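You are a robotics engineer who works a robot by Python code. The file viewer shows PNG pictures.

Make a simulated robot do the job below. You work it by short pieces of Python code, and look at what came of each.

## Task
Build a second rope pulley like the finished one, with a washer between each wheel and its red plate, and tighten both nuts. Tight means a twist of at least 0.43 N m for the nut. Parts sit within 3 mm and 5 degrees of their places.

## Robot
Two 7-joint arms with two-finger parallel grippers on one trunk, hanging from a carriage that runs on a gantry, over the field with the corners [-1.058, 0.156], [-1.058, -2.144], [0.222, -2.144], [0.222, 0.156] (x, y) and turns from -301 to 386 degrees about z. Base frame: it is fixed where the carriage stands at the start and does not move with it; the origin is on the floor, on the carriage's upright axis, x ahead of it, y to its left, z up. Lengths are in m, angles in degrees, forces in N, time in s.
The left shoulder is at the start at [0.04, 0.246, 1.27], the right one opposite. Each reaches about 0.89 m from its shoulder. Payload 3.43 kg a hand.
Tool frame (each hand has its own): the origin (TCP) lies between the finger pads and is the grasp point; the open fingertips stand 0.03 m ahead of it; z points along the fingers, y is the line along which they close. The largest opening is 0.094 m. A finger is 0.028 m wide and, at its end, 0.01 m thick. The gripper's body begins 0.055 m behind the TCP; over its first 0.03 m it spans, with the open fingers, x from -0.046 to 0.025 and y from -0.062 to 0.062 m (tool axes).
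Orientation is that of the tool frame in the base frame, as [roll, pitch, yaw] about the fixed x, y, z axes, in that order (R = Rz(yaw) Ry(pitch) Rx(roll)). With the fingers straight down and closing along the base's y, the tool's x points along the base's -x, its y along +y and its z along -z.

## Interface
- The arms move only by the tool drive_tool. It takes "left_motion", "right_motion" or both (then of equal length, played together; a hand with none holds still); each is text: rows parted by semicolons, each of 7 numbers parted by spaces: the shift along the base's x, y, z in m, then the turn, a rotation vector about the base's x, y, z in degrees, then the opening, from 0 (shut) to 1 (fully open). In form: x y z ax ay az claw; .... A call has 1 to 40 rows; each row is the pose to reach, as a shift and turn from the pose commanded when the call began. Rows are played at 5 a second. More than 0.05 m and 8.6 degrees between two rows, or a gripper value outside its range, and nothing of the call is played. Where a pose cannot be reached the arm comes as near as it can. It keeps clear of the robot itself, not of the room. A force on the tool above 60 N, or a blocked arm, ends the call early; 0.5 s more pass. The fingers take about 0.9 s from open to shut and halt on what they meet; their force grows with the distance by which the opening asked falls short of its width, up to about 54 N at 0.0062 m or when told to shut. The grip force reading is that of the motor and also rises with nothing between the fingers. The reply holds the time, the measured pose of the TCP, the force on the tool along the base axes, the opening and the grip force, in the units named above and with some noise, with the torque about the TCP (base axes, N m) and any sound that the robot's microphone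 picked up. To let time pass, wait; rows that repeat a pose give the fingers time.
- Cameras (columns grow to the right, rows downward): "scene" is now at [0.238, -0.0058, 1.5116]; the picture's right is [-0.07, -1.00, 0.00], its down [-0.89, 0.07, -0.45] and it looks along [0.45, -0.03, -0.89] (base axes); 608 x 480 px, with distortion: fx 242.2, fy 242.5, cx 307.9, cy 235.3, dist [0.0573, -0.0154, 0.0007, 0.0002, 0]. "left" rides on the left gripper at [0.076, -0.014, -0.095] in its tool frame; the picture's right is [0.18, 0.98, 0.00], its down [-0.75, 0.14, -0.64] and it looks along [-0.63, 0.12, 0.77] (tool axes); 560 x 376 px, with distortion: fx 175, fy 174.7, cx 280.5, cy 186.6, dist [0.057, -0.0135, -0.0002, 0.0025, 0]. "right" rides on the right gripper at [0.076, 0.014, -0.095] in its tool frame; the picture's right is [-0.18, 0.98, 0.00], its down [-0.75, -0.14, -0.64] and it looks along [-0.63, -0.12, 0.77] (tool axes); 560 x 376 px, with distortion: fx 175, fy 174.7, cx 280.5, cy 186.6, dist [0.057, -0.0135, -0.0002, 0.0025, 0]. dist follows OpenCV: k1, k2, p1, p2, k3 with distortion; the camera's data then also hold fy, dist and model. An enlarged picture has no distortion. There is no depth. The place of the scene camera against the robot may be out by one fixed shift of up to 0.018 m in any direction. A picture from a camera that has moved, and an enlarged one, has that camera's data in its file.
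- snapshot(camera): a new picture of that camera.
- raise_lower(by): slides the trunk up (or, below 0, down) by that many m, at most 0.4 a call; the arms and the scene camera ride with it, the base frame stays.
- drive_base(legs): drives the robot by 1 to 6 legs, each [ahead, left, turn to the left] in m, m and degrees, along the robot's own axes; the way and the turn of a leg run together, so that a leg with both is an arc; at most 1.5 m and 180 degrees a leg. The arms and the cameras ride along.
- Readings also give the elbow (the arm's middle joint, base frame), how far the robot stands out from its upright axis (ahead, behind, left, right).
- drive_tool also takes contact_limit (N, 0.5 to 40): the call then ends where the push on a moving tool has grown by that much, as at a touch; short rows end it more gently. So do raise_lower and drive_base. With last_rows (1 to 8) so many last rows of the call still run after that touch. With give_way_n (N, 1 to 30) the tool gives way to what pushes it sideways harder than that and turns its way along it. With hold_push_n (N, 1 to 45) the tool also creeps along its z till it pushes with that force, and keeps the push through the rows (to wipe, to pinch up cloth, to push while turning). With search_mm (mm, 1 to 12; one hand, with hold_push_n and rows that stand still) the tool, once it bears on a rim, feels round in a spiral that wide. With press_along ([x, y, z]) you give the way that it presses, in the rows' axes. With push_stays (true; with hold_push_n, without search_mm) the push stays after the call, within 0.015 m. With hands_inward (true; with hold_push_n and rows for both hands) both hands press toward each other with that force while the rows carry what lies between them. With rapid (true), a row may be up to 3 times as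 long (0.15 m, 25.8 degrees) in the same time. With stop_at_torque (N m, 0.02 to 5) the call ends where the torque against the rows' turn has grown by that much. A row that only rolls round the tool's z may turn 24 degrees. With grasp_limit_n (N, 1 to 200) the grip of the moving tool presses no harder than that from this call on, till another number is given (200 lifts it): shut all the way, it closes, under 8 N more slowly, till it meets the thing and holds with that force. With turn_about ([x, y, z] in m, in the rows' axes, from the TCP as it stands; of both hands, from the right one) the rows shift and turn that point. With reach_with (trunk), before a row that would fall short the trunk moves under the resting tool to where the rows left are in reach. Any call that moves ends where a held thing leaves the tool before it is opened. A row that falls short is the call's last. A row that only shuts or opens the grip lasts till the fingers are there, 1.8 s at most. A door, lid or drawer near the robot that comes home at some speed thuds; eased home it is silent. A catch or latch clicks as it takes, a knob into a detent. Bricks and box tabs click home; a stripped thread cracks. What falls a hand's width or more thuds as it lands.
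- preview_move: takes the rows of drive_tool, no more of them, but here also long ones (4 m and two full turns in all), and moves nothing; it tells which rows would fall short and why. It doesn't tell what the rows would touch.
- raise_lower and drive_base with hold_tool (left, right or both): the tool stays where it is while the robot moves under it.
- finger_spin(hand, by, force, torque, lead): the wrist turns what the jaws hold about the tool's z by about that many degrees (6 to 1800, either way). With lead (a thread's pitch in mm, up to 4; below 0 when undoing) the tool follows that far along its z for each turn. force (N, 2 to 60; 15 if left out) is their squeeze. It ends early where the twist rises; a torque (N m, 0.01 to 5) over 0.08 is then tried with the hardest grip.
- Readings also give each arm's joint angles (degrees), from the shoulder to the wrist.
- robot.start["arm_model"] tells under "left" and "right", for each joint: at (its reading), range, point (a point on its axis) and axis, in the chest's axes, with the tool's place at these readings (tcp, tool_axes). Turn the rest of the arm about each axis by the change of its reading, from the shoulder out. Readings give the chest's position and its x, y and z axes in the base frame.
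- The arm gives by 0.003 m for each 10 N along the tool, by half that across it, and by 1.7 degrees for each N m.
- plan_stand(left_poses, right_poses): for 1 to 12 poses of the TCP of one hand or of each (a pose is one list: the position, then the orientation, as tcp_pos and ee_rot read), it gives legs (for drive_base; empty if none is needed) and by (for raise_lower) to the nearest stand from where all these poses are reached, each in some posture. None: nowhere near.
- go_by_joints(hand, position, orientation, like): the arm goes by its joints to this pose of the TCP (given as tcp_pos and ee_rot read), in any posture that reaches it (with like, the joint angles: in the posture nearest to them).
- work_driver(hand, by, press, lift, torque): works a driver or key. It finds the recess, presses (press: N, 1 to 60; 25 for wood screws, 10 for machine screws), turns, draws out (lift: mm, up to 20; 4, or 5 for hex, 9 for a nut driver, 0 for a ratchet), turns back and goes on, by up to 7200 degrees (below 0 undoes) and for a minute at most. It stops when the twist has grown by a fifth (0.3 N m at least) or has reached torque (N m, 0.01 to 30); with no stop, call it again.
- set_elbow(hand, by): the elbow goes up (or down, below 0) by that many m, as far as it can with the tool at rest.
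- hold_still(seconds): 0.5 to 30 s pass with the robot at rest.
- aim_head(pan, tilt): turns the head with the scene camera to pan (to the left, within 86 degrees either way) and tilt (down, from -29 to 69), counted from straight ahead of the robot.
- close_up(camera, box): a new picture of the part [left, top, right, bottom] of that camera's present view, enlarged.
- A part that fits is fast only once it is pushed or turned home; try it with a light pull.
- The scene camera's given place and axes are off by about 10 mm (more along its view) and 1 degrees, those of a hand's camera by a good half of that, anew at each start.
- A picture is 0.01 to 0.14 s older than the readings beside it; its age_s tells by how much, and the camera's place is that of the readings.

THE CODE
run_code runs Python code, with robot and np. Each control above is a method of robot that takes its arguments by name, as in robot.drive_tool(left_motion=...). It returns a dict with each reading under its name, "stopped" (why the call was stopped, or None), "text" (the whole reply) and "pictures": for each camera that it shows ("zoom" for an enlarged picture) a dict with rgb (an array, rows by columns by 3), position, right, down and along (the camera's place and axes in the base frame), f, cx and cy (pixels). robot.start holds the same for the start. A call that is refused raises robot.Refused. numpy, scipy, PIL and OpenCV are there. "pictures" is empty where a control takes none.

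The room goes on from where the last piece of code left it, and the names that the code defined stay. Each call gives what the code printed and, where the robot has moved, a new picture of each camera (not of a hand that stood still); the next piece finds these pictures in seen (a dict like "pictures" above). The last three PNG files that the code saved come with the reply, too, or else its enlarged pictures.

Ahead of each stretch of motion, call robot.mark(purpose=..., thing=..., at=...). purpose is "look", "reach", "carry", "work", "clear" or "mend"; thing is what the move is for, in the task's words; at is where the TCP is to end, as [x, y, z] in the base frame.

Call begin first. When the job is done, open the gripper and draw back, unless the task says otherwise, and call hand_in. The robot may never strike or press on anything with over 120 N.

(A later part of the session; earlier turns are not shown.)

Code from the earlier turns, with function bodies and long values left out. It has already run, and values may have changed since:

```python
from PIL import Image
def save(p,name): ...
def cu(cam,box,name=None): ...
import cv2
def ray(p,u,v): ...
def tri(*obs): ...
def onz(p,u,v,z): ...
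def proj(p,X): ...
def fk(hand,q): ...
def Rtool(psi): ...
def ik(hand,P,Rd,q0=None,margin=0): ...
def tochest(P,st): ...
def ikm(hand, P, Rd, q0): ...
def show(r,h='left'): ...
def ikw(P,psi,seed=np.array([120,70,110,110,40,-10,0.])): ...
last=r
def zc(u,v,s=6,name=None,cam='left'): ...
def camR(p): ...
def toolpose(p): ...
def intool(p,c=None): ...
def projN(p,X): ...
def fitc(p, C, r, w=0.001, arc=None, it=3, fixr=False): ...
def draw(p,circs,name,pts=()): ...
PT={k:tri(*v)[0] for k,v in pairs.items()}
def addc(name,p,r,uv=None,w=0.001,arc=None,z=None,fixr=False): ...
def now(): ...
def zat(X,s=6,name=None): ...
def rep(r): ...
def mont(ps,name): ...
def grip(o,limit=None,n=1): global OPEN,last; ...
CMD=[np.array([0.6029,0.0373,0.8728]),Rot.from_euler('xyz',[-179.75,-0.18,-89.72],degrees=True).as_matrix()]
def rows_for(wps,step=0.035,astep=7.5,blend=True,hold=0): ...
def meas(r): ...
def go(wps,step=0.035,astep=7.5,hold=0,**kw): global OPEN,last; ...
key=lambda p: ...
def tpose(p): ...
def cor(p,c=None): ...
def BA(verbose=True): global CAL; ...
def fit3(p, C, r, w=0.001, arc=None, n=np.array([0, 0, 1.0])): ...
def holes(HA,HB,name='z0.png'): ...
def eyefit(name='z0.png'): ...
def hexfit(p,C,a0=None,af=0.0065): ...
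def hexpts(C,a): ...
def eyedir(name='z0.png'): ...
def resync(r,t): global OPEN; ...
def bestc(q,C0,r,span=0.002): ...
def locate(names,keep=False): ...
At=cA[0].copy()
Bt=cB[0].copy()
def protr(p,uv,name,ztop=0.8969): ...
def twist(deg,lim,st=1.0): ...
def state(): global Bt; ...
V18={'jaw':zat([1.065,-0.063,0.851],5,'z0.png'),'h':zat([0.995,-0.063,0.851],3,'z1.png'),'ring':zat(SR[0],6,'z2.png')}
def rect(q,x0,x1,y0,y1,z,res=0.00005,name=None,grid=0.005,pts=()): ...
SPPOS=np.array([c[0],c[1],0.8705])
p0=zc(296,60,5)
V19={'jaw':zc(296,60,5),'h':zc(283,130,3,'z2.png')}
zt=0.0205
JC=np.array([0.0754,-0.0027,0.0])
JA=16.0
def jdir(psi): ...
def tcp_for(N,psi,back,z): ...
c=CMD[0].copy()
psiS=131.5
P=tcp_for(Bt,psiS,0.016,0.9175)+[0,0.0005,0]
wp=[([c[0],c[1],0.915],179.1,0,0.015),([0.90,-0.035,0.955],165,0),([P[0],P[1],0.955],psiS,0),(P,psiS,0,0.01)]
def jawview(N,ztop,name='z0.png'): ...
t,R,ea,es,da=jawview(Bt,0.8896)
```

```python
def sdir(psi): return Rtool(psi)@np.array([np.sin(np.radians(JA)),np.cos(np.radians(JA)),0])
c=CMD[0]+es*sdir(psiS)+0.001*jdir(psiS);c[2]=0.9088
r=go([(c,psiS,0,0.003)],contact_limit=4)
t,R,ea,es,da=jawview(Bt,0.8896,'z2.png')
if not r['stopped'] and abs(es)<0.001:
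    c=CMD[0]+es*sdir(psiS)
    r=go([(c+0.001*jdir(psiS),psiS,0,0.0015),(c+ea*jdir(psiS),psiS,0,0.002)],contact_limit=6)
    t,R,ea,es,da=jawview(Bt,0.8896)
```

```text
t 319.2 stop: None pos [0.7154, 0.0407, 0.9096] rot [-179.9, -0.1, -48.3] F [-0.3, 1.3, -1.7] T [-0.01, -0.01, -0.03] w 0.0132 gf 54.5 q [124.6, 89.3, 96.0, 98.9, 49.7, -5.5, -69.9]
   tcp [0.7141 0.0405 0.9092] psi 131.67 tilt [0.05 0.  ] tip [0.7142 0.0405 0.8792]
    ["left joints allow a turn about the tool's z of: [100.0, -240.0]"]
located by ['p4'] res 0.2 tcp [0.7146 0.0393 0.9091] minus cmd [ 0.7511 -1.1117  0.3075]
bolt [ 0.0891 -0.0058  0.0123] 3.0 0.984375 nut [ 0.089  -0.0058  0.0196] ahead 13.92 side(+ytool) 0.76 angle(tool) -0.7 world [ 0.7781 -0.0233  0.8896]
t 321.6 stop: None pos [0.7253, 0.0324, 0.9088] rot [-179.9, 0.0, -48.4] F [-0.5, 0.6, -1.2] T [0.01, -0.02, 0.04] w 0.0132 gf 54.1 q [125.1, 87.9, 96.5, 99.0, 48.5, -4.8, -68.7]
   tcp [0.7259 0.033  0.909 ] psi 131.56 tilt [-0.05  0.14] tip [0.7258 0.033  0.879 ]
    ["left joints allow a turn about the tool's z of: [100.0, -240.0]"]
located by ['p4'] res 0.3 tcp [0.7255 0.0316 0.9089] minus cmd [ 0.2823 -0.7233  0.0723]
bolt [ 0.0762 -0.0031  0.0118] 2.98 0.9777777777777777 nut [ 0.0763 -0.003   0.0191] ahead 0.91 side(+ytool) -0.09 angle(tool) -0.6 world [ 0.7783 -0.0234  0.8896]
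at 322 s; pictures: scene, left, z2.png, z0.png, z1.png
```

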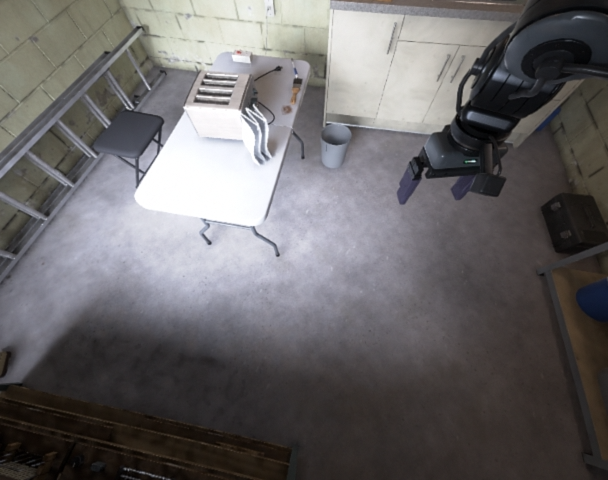

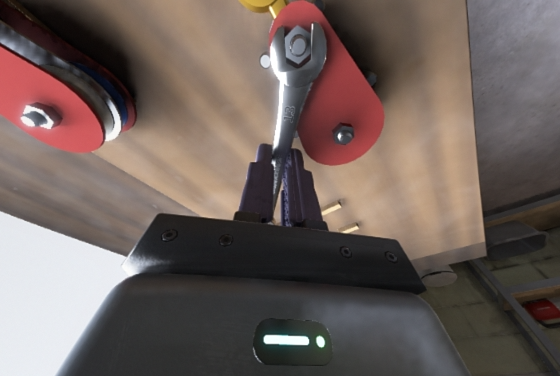

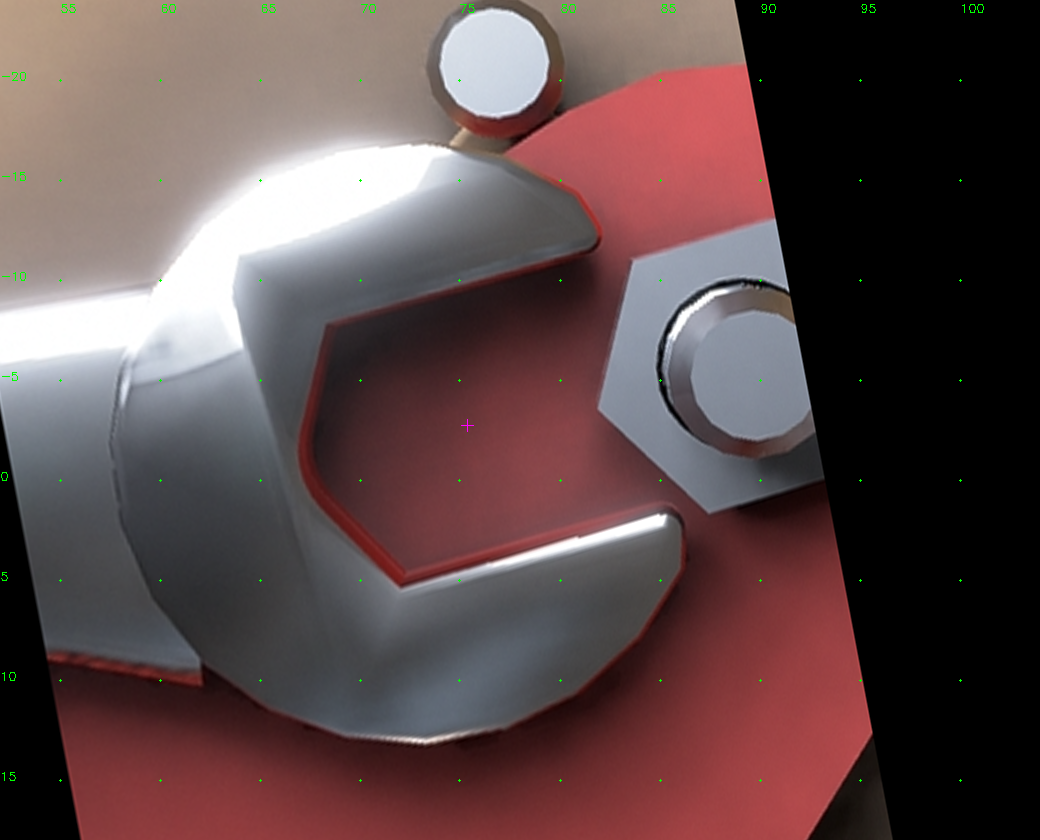

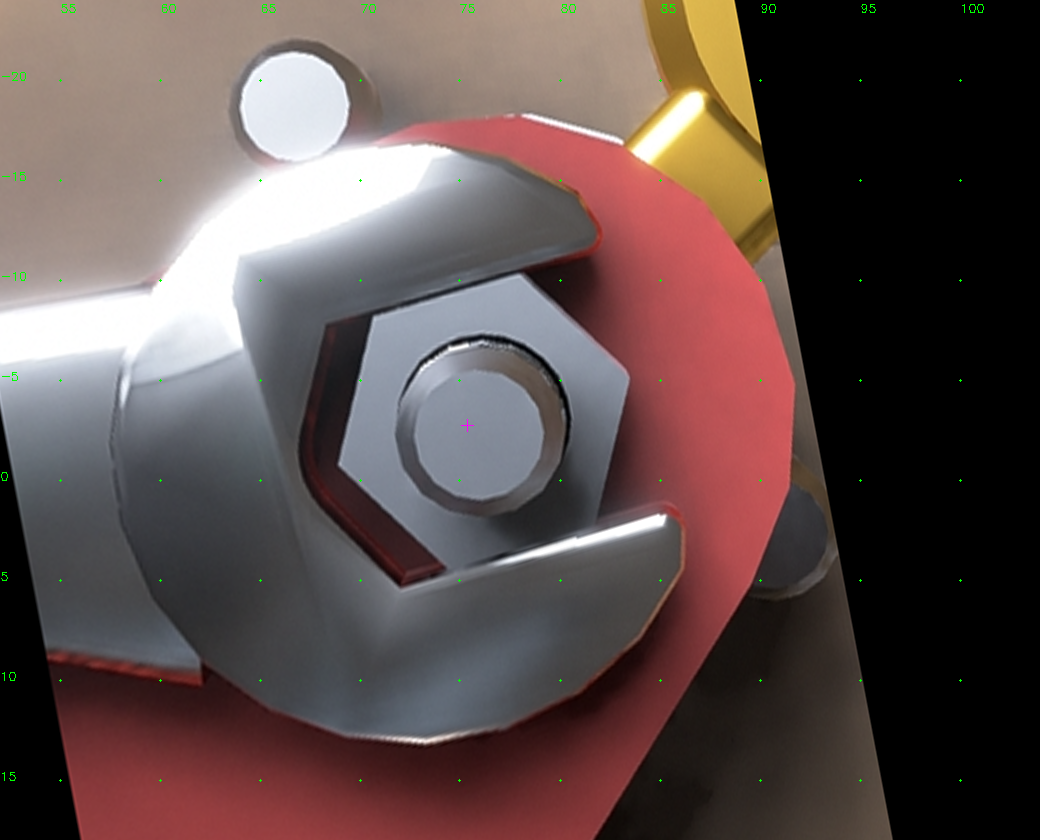

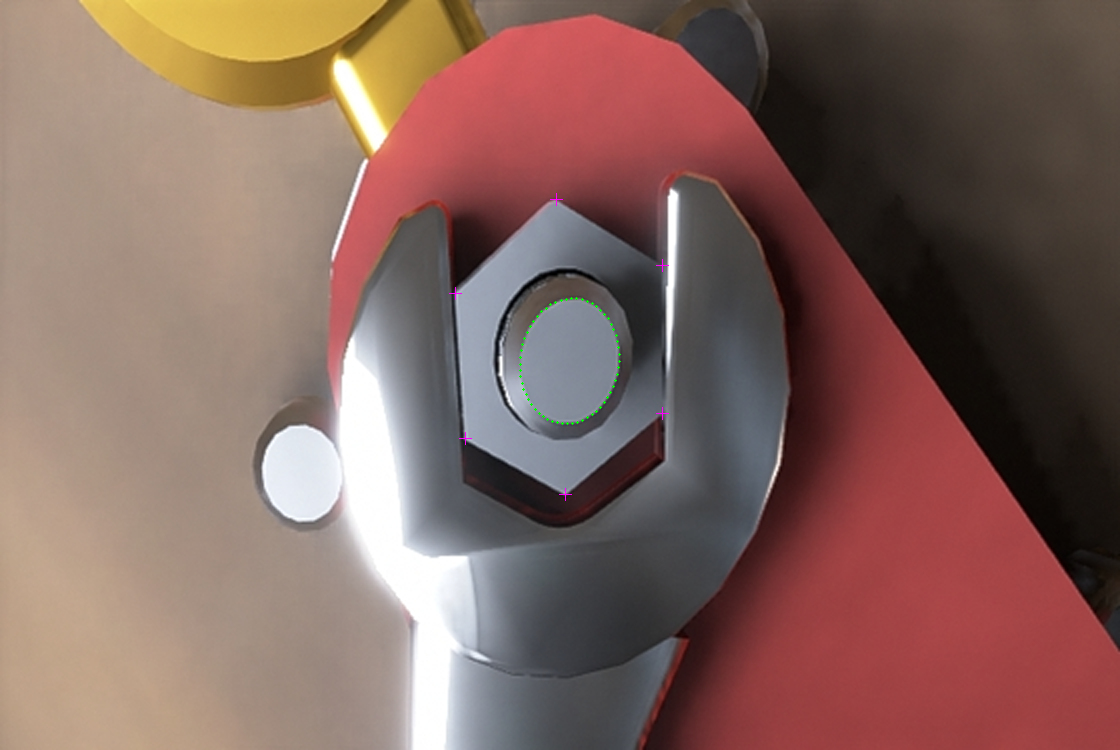

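```python
NT=np.array([0.0763,-0.0030,0])
def turn(deg,lim=None,st=1.5):
    global psiS,last
    piv=CMD[0]+Rtool(psiS)@NT;n=int(np.ceil(abs(deg)/st));rows=[]
    for i in range(1,n+1):
        a=-deg*i/n;P=piv-Rtool(psiS+a)@NT;rows.append('%.5f %.5f 0 0 0 %.3f 0'%(*(P-CMD[0])[:2],a))
    kw={} if lim is None else dict(stop_at_torque=lim)
    r=robot.drive_tool(left_motion='; '.join(rows+[rows[-1]]*(3 if lim else 0)),**kw);last=r
    if r['stopped']: psiS=(r['left_ee_rot'][2]+180)%360
    else: psiS-=deg
    CMD[0]=piv-Rtool(psiS)@NT;CMD[1]=Rtool(psiS);rep(r)
    print('   TORQUE about nut %.2f'%(r['left_ft_torque'][2]+np.cross(-Rtool(psiS)@NT,r['left_ft_force'])[2]))
    return r
robot.mark(purpose='work',thing='first nut',at=[float(x) for x in tcp_for(Bt,psiS-20,0,0.909)])
r=turn(12,0.7)
t,R,ea,es,da=jawview(Bt,0.8896);print(r['text'])
```

```text
t 325.1 stop: None pos [0.7365, 0.0416, 0.9094] rot [179.9, -0.2, -59.7] F [-3.4, -1.2, 0.4] T [-0.04, -0.02, 0.53] w 0.0132 gf 53.9 q [124.7, 88.8, 96.2, 95.6, 49.4, -2.9, -78.2]
   tcp [0.7358 0.0419 0.9087] psi 120.39 tilt [-0.02 -0.27] tip [0.7358 0.0418 0.8787]
    ["left joints allow a turn about the tool's z of: [90.0, -250.0]"]
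   TORQUE about nut 0.80
located by ['p4', 'p5'] res 0.3 tcp [0.7369 0.0412 0.9084] minus cmd [-0.9416 -0.9104 -0.365 ]
bolt [ 0.0758 -0.0038  0.0118] 2.99 0.9888888888888889 nut [ 0.0758 -0.0037  0.0191] ahead 0.71 side(+ytool) -0.85 angle(tool) -3.5 world [ 0.7784 -0.0225  0.8896]
clock: 325.1
left_tcp_pos: [0.7365, 0.0416, 0.9094]
left_ee_rot: [179.9, -0.2, -59.7]
left_ft_force: [-3.4, -1.2, 0.4]
left_mean force: [-2.51, -0.96, -0.15]
left_ft_torque: [-0.04, -0.02, 0.53]
left_gripper_width: 0.0132
left_finger_force: 53.9
left_joint angles: [124.7, 88.8, 96.2, 95.6, 49.4, -2.9, -78.2]
left_elbow: [0.786, -0.165, 1.3635]
right_tcp_pos: [0.1112, -0.8333, 1.2648]
right_ee_rot: [180.0, 0.0, 105.3]
right_ft_force: [-0.3, -0.3, 0.0]
right_mean force: [-0.55, -0.29, 0.37]
right_ft_torque: [0.03, 0.02, 0.01]
right_gripper_width: 0.0938
right_finger_force: 0.1
right_joint angles: [127.1, 39.8, -115.7, 102.3, -83.8, 27.0, 147.6]
right_elbow: [-0.1335, -0.6797, 1.5383]
left joints allow a turn about the tool's z of: [90.0, -250.0]
trunk travel left (down, up): [-0.693, 0.088]
robot x, y, heading: [0.2183, -0.2997, -74.6]
stands out: [0.539, 0.241, 0.647, 0.522]
chest position: [0.2185, -0.2995, 1.3804]
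chest axes: [[0.265, -0.9642, 0.0], [0.9642, 0.265, -0.0003], [0.0003, 0.0001, 1.0]]
head pan, tilt: [-4.2, 63.0]
at 325 s; pictures: scene, left, z0.png, z1.png
```

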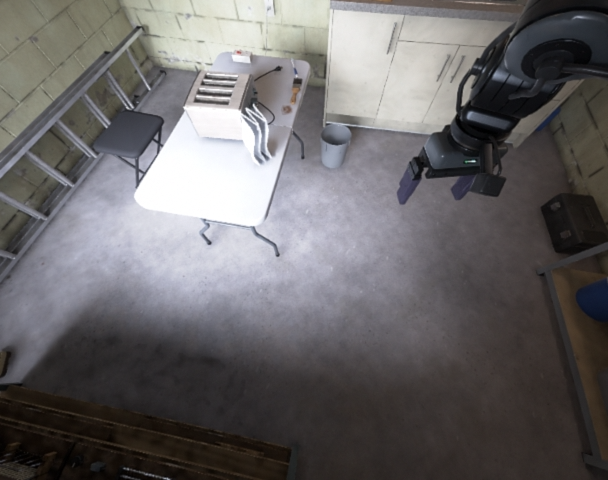

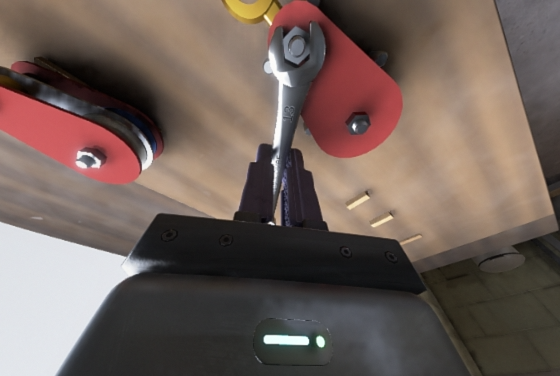

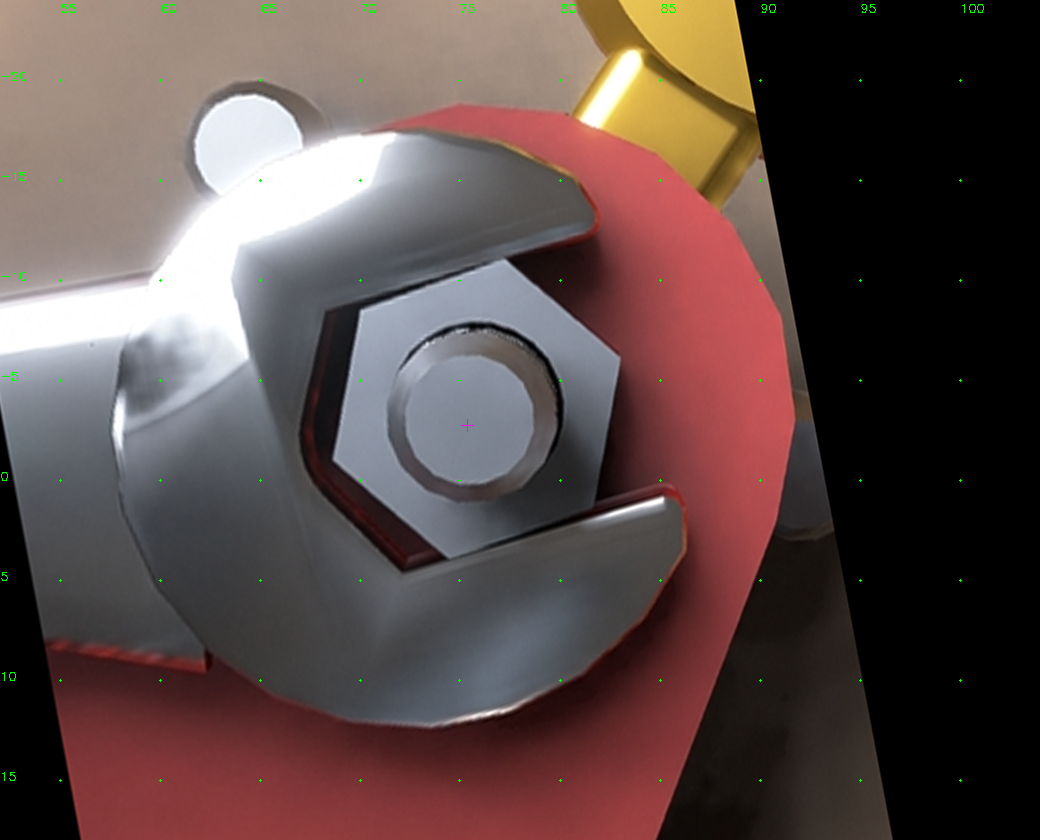

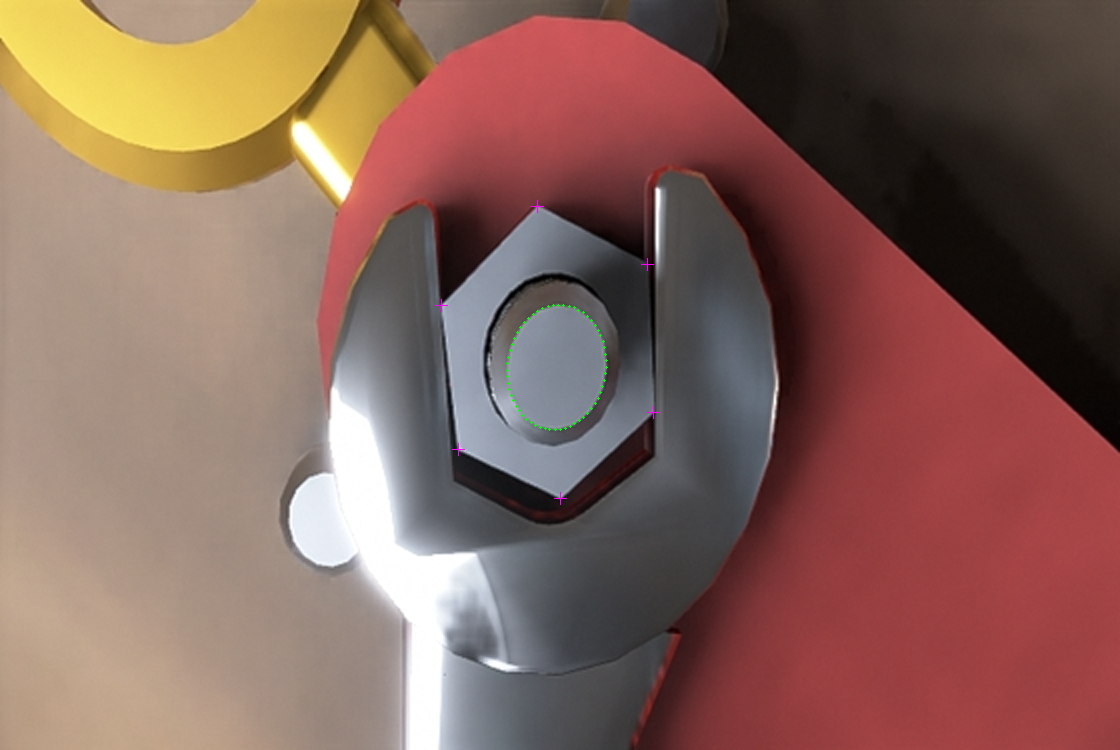

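```python
p=zat(At,6);cA=bestc(cor(p),At,.003);print(cA);At=cA[0].copy();C,an=hexfit(cor(p),np.r_[At[:2],0.8904]);print(C,an)
robot.mark(purpose='clear',thing='first nut',at=[float(x) for x in tcp_for(Bt,psiS+3,0.016,0.909)])
r=turn(-3.2,st=1.6)
c=CMD[0]-0.014*jdir(psiS)
r=go([(c,psiS,0,0.004)],contact_limit=8)
if not r['stopped']:
    psiA=(an+90+180-JA-147+30)%60-30+147;print(psiA)
    P=tcp_for(At,psiA,0.016,0.9092)+[-0.0003,0.001,0]
    robot.mark(purpose='carry',thing='spanner',at=[float(x) for x in tcp_for(At,psiA,0,0.909)])
    wp=[([c[0],c[1],0.935],psiS,0,0.012),([P[0],P[1],0.935],psiA,0,0.02),([P[0],P[1],0.915],psiA,0,0.008),(P,psiA,0,0.004)]
    r=go(wp);psiS=psiA
    t,R,ea,es,da=jawview(At,0.8904)
```

```text
(array([ 0.7183, -0.0206,  0.8969]), np.float64(0.002988473733320425), 0.8555555555555555)
[ 0.7183 -0.0208  0.8904] 12.621375296748266
t 326.0 stop: None pos [0.7333, 0.0398, 0.9093] rot [-180.0, -0.1, -57.7] F [-0.4, -0.2, 0.1] T [0.04, -0.01, 0.02] w 0.0132 gf 54.2 q [124.8, 88.7, 96.3, 96.3, 49.2, -3.4, -76.7]
   tcp [0.7337 0.0392 0.9083] psi 122.35 tilt [ 0.01 -0.11] tip [0.7337 0.0392 0.8783]
    ["left joints allow a turn about the tool's z of: [90.0, -240.0]"]
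   TORQUE about nut 0.05
t 327.6 stop: None pos [0.7224, 0.0498, 0.9096] rot [-179.9, -0.1, -57.6] F [-0.1, -0.9, -1.5] T [0.03, 0.04, 0.02] w 0.0132 gf 54.3 q [124.2, 90.1, 95.6, 96.2, 50.4, -4.1, -77.7]
   tcp [0.723  0.0481 0.9095] psi 122.57 tilt [ 0.2  -0.08] tip [0.7231 0.048  0.8795]
    ["left joints allow a turn about the tool's z of: [90.0, -250.0]"]
146.62137529674828
t 330.7 stop: None pos [0.6382, 0.0244, 0.9082] rot [-179.9, 0.0, -33.6] F [-0.1, 0.1, -0.8] T [0.04, 0.02, 0.01] w 0.0132 gf 54.1 q [124.7, 92.4, 95.3, 109.1, 51.9, -13.6, -65.9]
   tcp [0.6385 0.0245 0.9089] psi 146.30 tilt [-0.04  0.13] tip [0.6385 0.0246 0.8789]
    ["left joints allow a turn about the tool's z of: [100.0, -230.0]"]
located by [] res None tcp [0.6385 0.0245 0.9089] minus cmd [ 0.2942  0.1228 -0.2822]
bolt [ 0.0912 -0.0062  0.0119] 2.99 1.0 nut [ 0.0912 -0.0062  0.0184] ahead 16.12 side(+ytool) 0.94 angle(tool) -0.6 world [ 0.7178 -0.0208  0.8904]
at 331 s; pictures: scene, left, z0.png, z1.png
```

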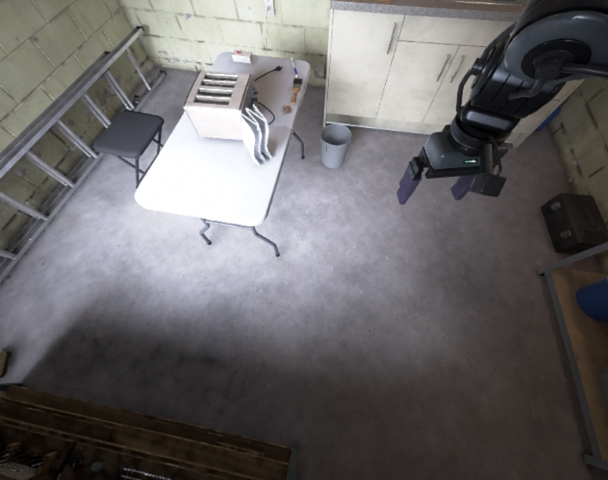

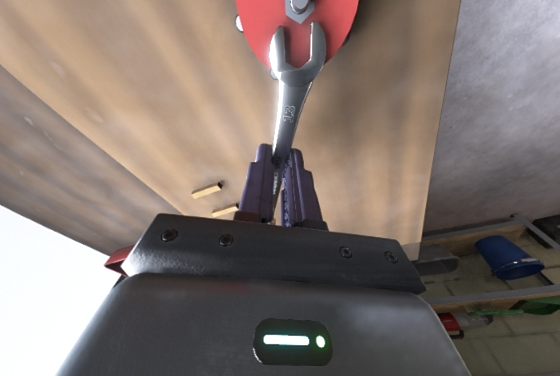

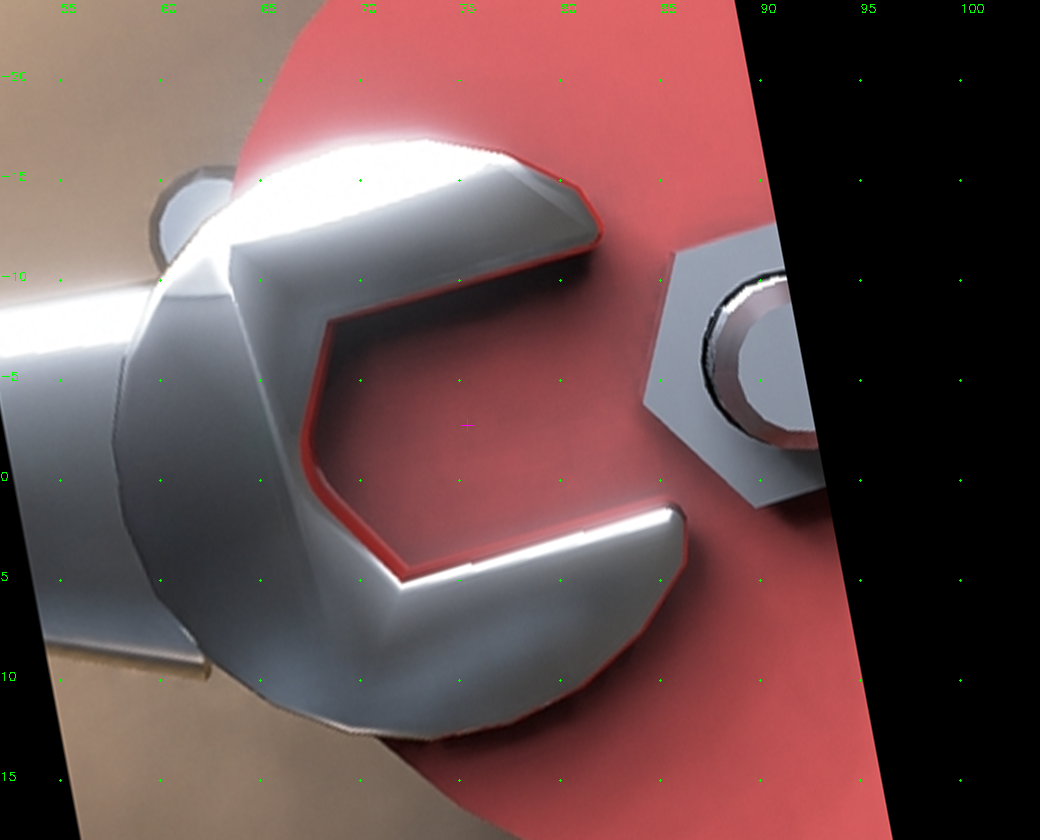

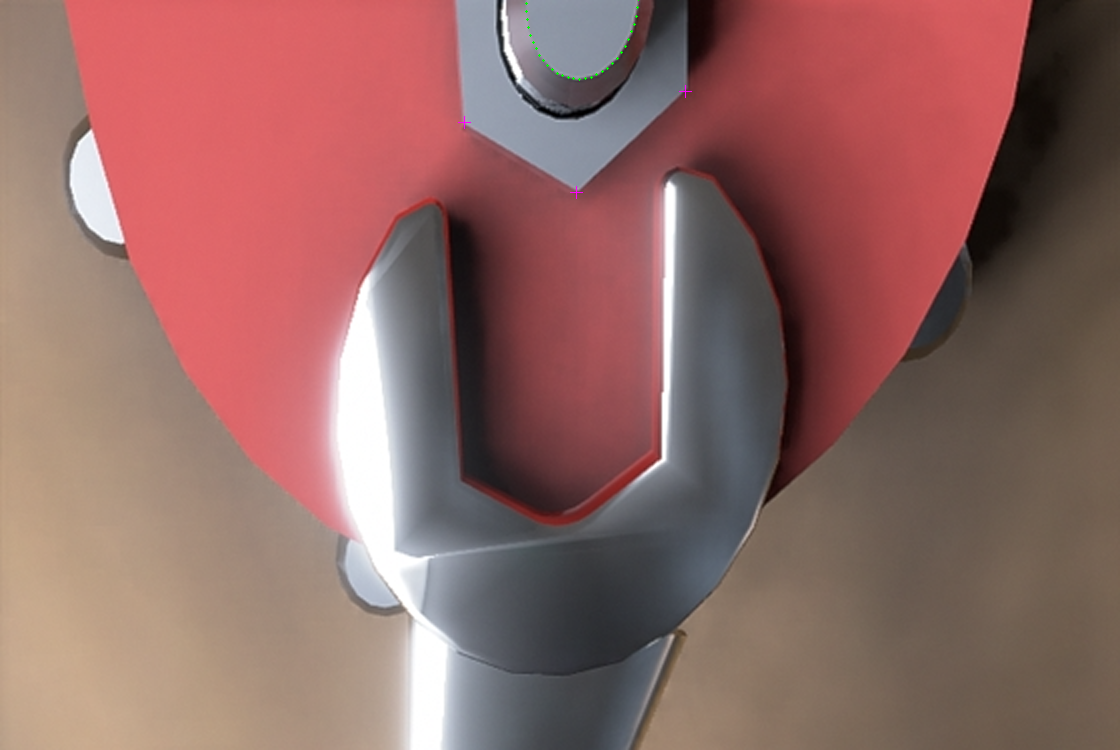

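```python
c=CMD[0]+(es+0.0001)*sdir(psiS)
r=go([(c+0.002*jdir(psiS),psiS,0,0.002),(c+ea*jdir(psiS),psiS,0,0.002)],contact_limit=6)
t,R,ea,es,da=jawview(At,0.8904,'z2.png')
if not r['stopped'] and abs(ea)<0.002:
    NT=JC+ea*np.array([.961,-.276,0])+es*np.array([.276,.961,0])
    robot.mark(purpose='work',thing='second nut',at=[float(x) for x in tcp_for(At,psiS-10,0,0.909)])
    r=turn(9,0.7)
    print('mean',r['left_mean force'],r['left_ft_torque'][2]+np.cross(-Rtool(psiS)@NT,r['left_mean force'])[2])
    t,R,ea,es,da=jawview(At,0.8904)
```

```text
t 333.1 stop: None pos [0.6517, 0.0188, 0.9096] rot [180.0, 0.2, -33.4] F [-1.2, -1.7, -0.6] T [-0.01, 0.01, -0.12] w 0.0132 gf 53.5 q [125.2, 90.6, 95.7, 108.9, 50.6, -12.6, -63.7]
   tcp [0.6527 0.0176 0.9086] psi 146.51 tilt [-0.01  0.08] tip [0.6527 0.0176 0.8786]
    ["left joints allow a turn about the tool's z of: [100.0, -230.0]"]
located by [] res None tcp [0.6527 0.0176 0.9086] minus cmd [-0.6499 -0.9968 -0.6375]
bolt [ 0.0766 -0.0031  0.0116] 2.97 0.9777777777777777 nut [ 0.0766 -0.0032  0.0181] ahead 1.29 side(+ytool) -0.14 angle(tool) -0.8 world [ 0.7183 -0.022   0.8904]
t 335.8 stop: None pos [0.659, 0.0273, 0.9086] rot [179.8, -0.2, -41.7] F [-3.6, -2.9, -0.1] T [-0.07, -0.04, 0.4] w 0.0132 gf 53.8 q [124.8, 91.3, 95.1, 106.5, 51.7, -11.1, -71.0]
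   tcp [0.6598 0.0268 0.9082] psi 138.29 tilt [ 0.09 -0.45] tip [0.6599 0.0266 0.8782]
    ["left joints allow a turn about the tool's z of: [100.0, -240.0]"]
   TORQUE about nut 0.75
mean [-3.06, -2.61, 1.04] 0.7040809396042274
located by [] res None tcp [0.6598 0.0268 0.9082] minus cmd [-0.4818 -1.5457 -1.021 ]
bolt [ 0.0757 -0.0035  0.0117] 2.97 0.9888888888888889 nut [ 0.0758 -0.0034  0.0182] ahead 0.55 side(+ytool) -0.61 angle(tool) -3.0 world [ 0.7187 -0.0212  0.8904]
at 336 s; pictures: scene, left, z2.png, z0.png, z1.png
```

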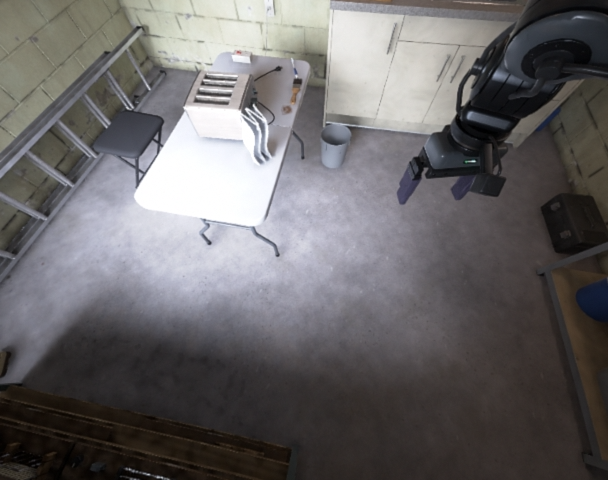

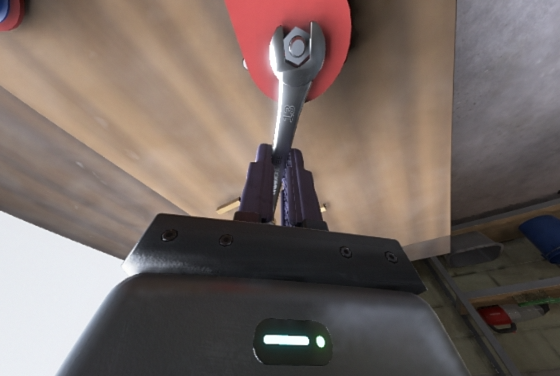

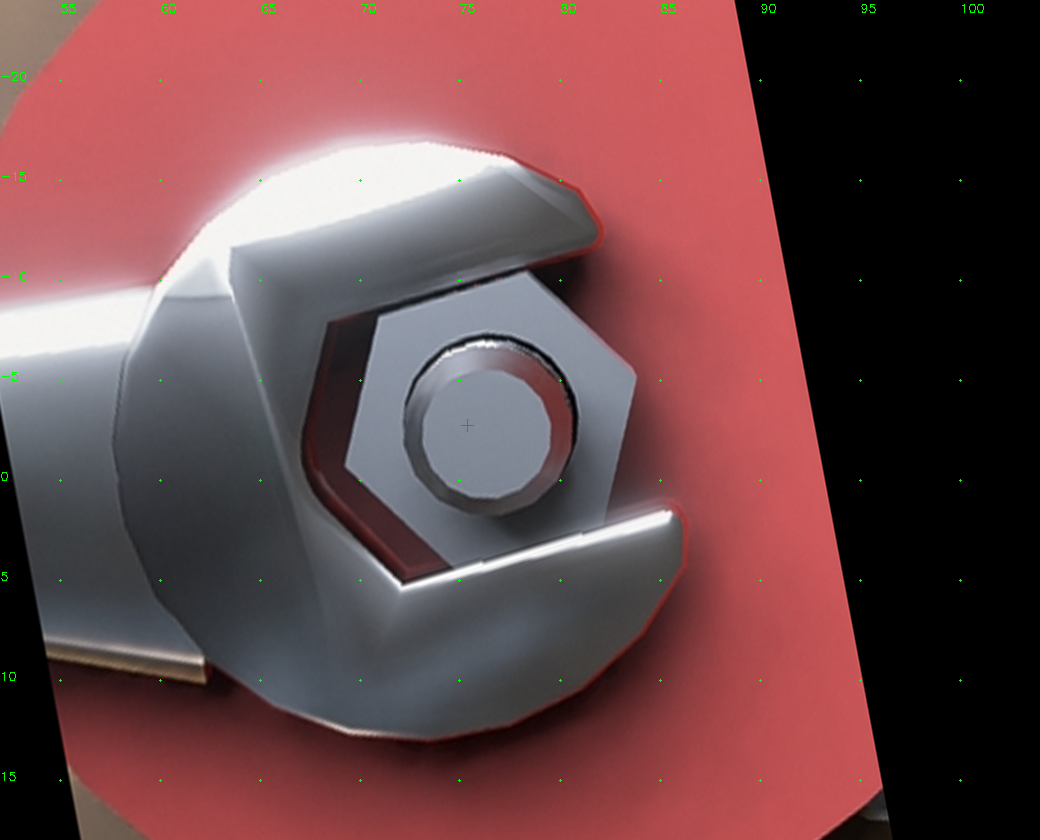

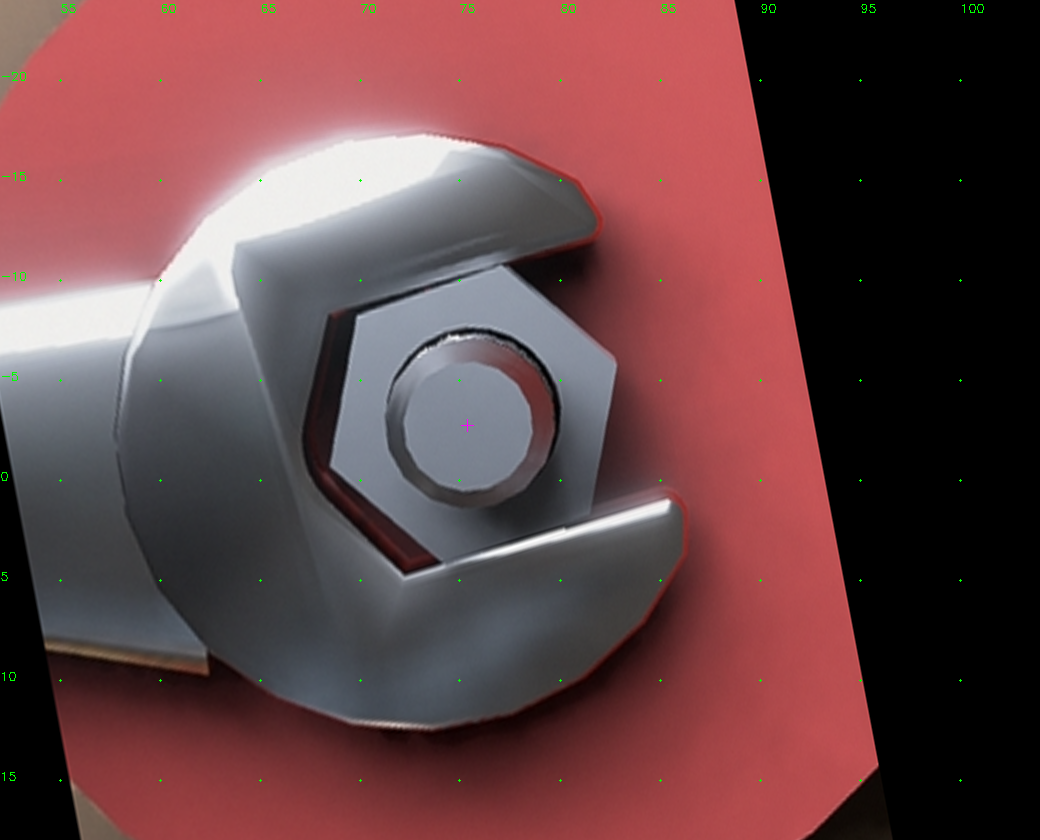

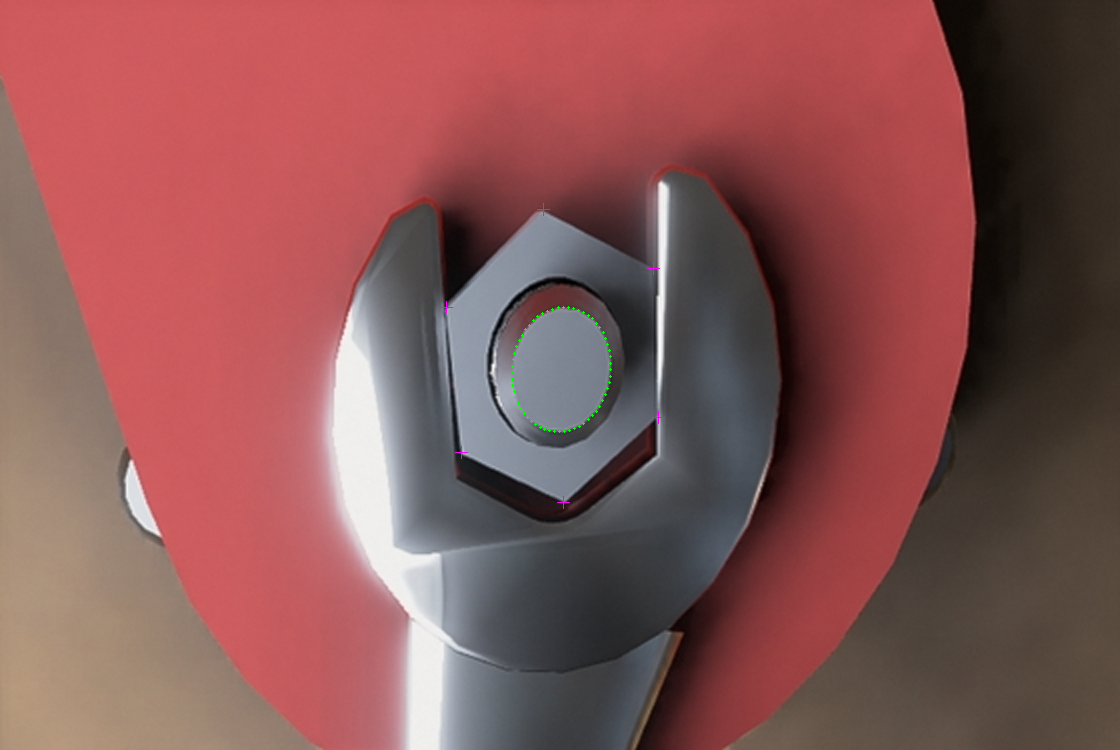

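```python
robot.mark(purpose='clear',thing='second nut',at=[float(x) for x in tcp_for(At,psiS+3,0.016,0.909)])
r=turn(-3.0,st=1.6)
c=CMD[0]-0.014*jdir(psiS)
r=go([(c,psiS,0,0.004)],contact_limit=8)
if not r['stopped']:
    robot.mark(purpose='carry',thing='spanner',at=[float(x) for x in SPPOS])
    r=go([([c[0],c[1],0.945],psiS,0,0.012),([0.765,0.03,0.955],150,0)])
    t,R=locate(['p1','p2','p3','p4','p5','p6'])
    for nm,X in (('A',At),('B',Bt)):
        p=zat(X,6);cc=bestc(cor(p),X,.003,.003);print(nm,cc)
        if cc[2]>0.7: X[:]=cc[0]
        print(hexfit(cor(p),np.r_[X[:2],0.8904 if nm=='A' else 0.8896]))
    print('axis',np.degrees(np.arctan2(*(Bt-At)[1::-1])));eyedir('z1.png')
    p=zat([0.765,-0.022,0.872],3,'z0.png')
```

```text
t 336.5 stop: None pos [0.6585, 0.0261, 0.909] rot [179.9, 0.0, -39.8] F [0.0, -1.2, -0.9] T [0.0, 0.01, -0.09] w 0.0132 gf 53.9 q [125.0, 91.0, 95.3, 107.2, 51.1, -11.5, -69.3]
   tcp [0.6588 0.0251 0.9093] psi 140.18 tilt [-0.06 -0.2 ] tip [0.6588 0.025  0.8793]
    ["left joints allow a turn about the tool's z of: [100.0, -240.0]"]
   TORQUE about nut -0.02
t 338.2 stop: None pos [0.6448, 0.0308, 0.9084] rot [179.9, 0.0, -39.7] F [-0.6, -0.8, -0.1] T [0.05, 0.04, 0.01] w 0.0132 gf 54.8 q [124.6, 92.6, 94.8, 107.4, 52.3, -12.3, -70.8]
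   tcp [0.6455 0.0311 0.9089] psi 140.39 tilt [-0.08 -0.11] tip [0.6455 0.0311 0.8789]
    ["left joints allow a turn about the tool's z of: [100.0, -240.0]"]
t 340.5 stop: None pos [0.7652, 0.0296, 0.9544] rot [-179.9, 0.0, -30.0] F [0.3, -0.3, -0.9] T [-0.01, -0.05, 0.02] w 0.0132 gf 54.2 q [123.1, 81.5, 92.7, 98.9, 54.2, -0.6, -45.5]
   tcp [0.7661 0.0298 0.9555] psi 149.99 tilt [ 0.12 -0.09] tip [0.7661 0.0298 0.9255]
    ["left joints allow a turn about the tool's z of: [120.0, -220.0]"]
located by [] res None tcp [0.7661 0.0298 0.9555] minus cmd [ 1.0772 -0.1829  0.5142]
A (array([ 0.7188, -0.0214,  0.8969]), np.float64(0.0029567565533214785), 0.9777777777777777)
(array([ 0.7189, -0.0214,  0.8904]), np.float64(8.235741573812843))
B (array([ 0.7788, -0.023 ,  0.8969]), np.float64(0.0029725741438037944), 0.9888888888888889)
(array([ 0.7789, -0.0231,  0.8896]), np.float64(50.24073923865766))
axis -1.5405783144222711
ring [ 0.8131 -0.0317  0.8766] 9.17 0.3111111111111111 dir -14.13
at 341 s; pictures: scene, left, z1.png, z0.png
```

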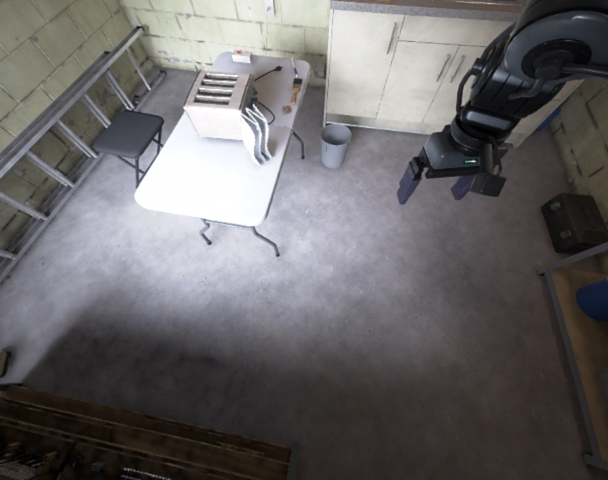

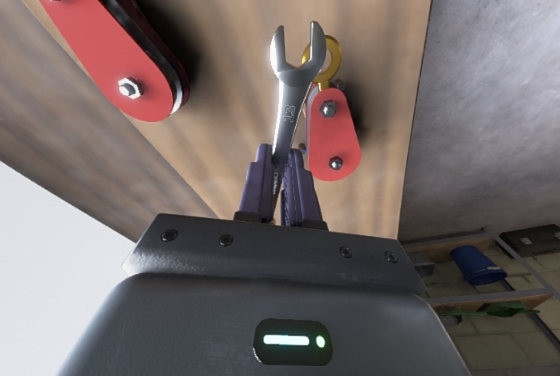

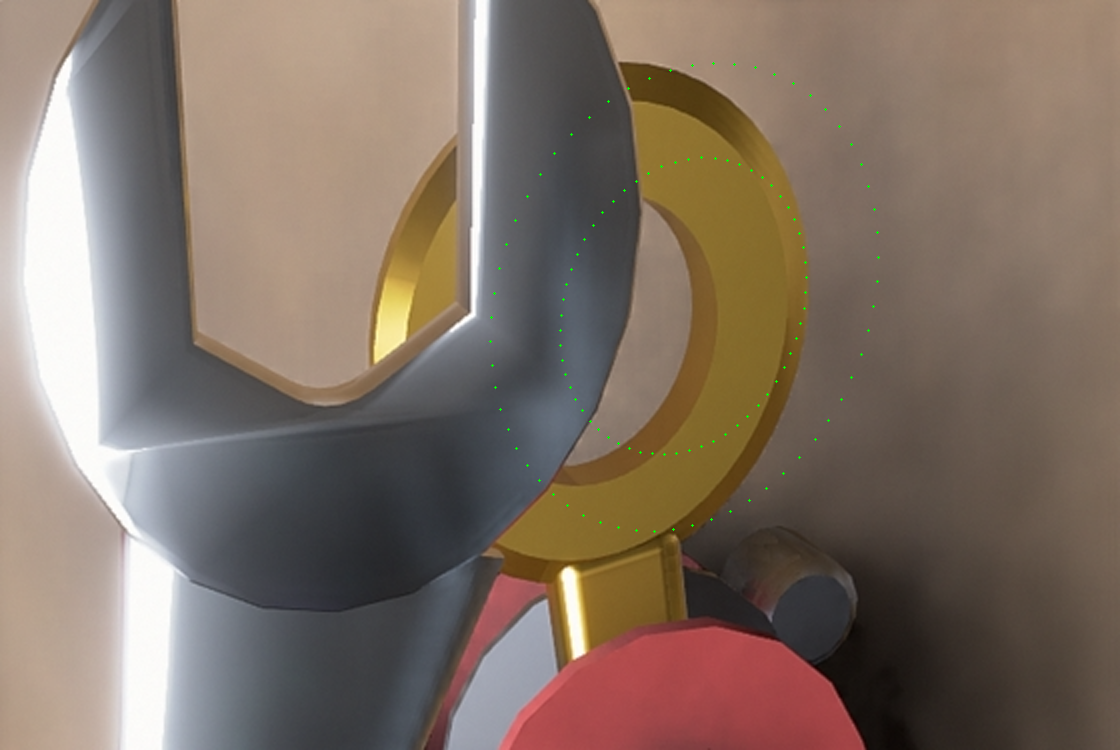

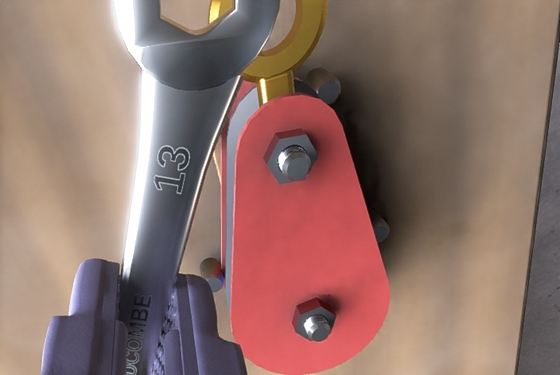

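```python
C0=PT['B']+[0.035,0,-0.0203];p=zat(C0,5.5);q=cor(p)
C,rr,g=fitc(q,onz(q,297,170,C0[2]),.0141,.0006,arc=np.r_[170:340:3,40:75:3],fixr=True);d=C-Bt
print(C,rr,g,'eye dir',np.degrees(np.arctan2(d[1],d[0])));draw(q,[(C,.0089),(C,.0141)],'z1.png')
p=zat([0.755,-0.005,0.86],5);q=cor(p)
def plate(Ac,ang,z):
    a=np.radians(ang);Bc=np.r_[Ac[:2],z]+0.06*np.array([np.cos(a),np.sin(a),0]);return [(np.r_[Ac[:2],z],.029),(Bc,.015)]
draw(q,plate(At,-1.54,0.8837)+plate(At,-1.54,0.8648)+plate(At,-1.54,0.847),'z0.png')
```

```text
[ 0.8133 -0.0251  0.8766] 0.0141 0.9565217391304348 eye dir -3.4196601481706494
at 341 s; pictures: z1.png, z0.png
```

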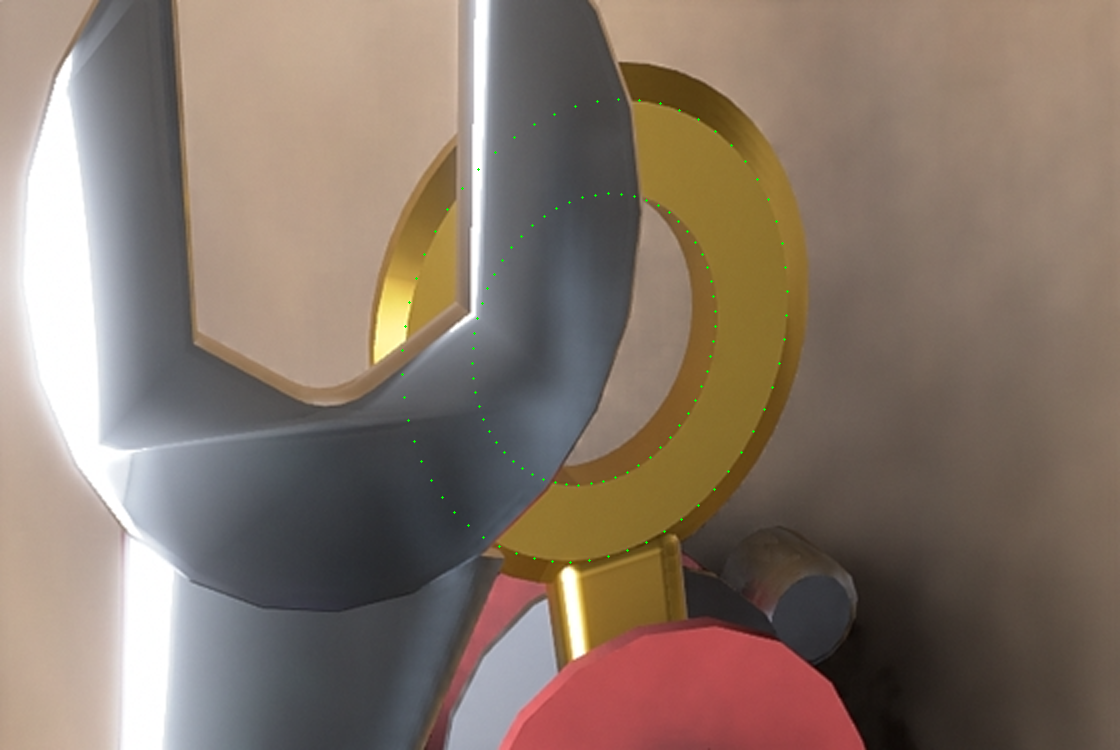

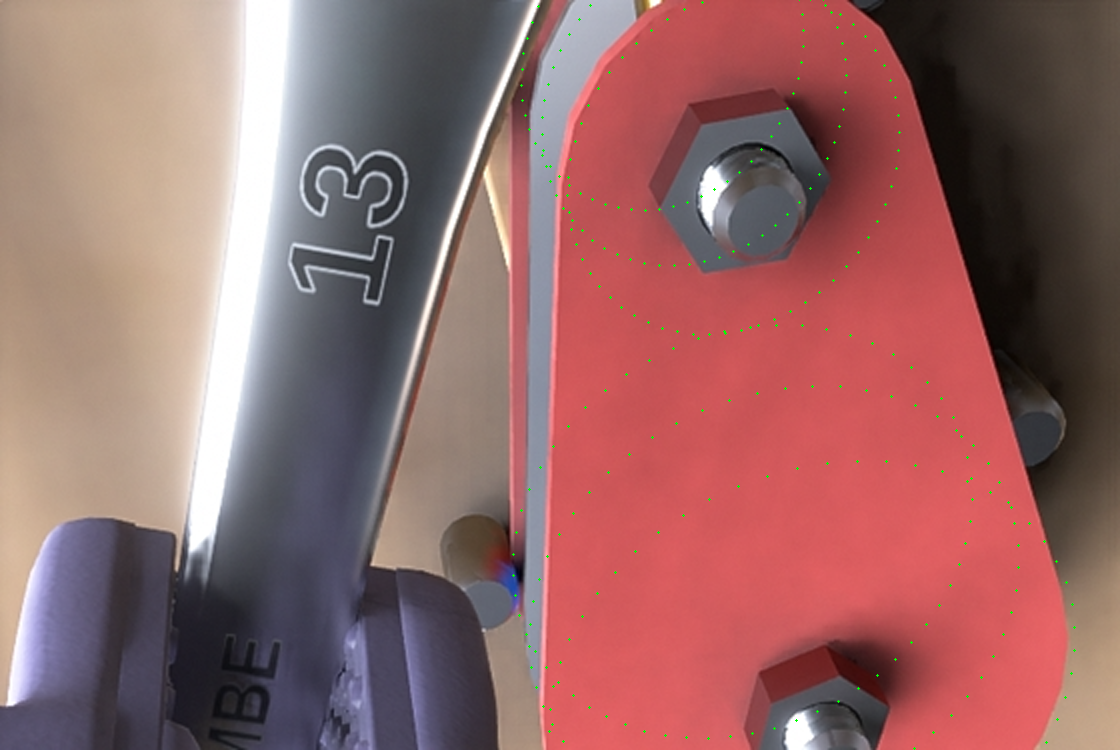

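```python
robot.mark(purpose='carry',thing='spanner',at=[float(x) for x in SPPOS])
wp=[([0.92,-0.045,0.95],172,0),([SPPOS[0],SPPOS[1],0.92],179.0,0),([SPPOS[0],SPPOS[1],0.877],179.0,0,0.012)]
print(robot.preview_move(left_motion=rows_for(wp))['text'])
r=go(wp)
r=go([(SPPOS,179.0,0,0.002)],contact_limit=5)
p=zc(290,100,2,'z0.png')
```

```text
every row is in reach
t 343.4 stop: None pos [0.992, -0.0627, 0.877] rot [-180.0, -0.4, -1.2] F [0.3, 0.1, -0.7] T [-0.01, 0.04, 0.02] w 0.0132 gf 53.7 q [138.2, 91.5, 117.3, 55.0, 17.4, 32.3, -7.7]
   tcp [ 0.9931 -0.0614  0.8769] psi 178.82 tilt [ 0.4  -0.05] tip [ 0.9933 -0.0614  0.8469]
    ["left joints allow a turn about the tool's z of: [160.0, -180.0]"]
t 344.8 stop: None pos [0.993, -0.0629, 0.8709] rot [-180.0, -0.4, -1.2] F [0.2, 1.1, -0.9] T [0.0, -0.01, 0.02] w 0.0132 gf 54.2 q [139.3, 92.6, 117.8, 53.9, 15.5, 32.8, -9.2]
   tcp [ 0.9926 -0.0624  0.8716] psi 178.81 tilt [ 0.36 -0.09] tip [ 0.9928 -0.0624  0.8416]
    ["left joints allow a turn about the tool's z of: [160.0, -180.0]"]
at 345 s; pictures: scene, left, z0.png
```

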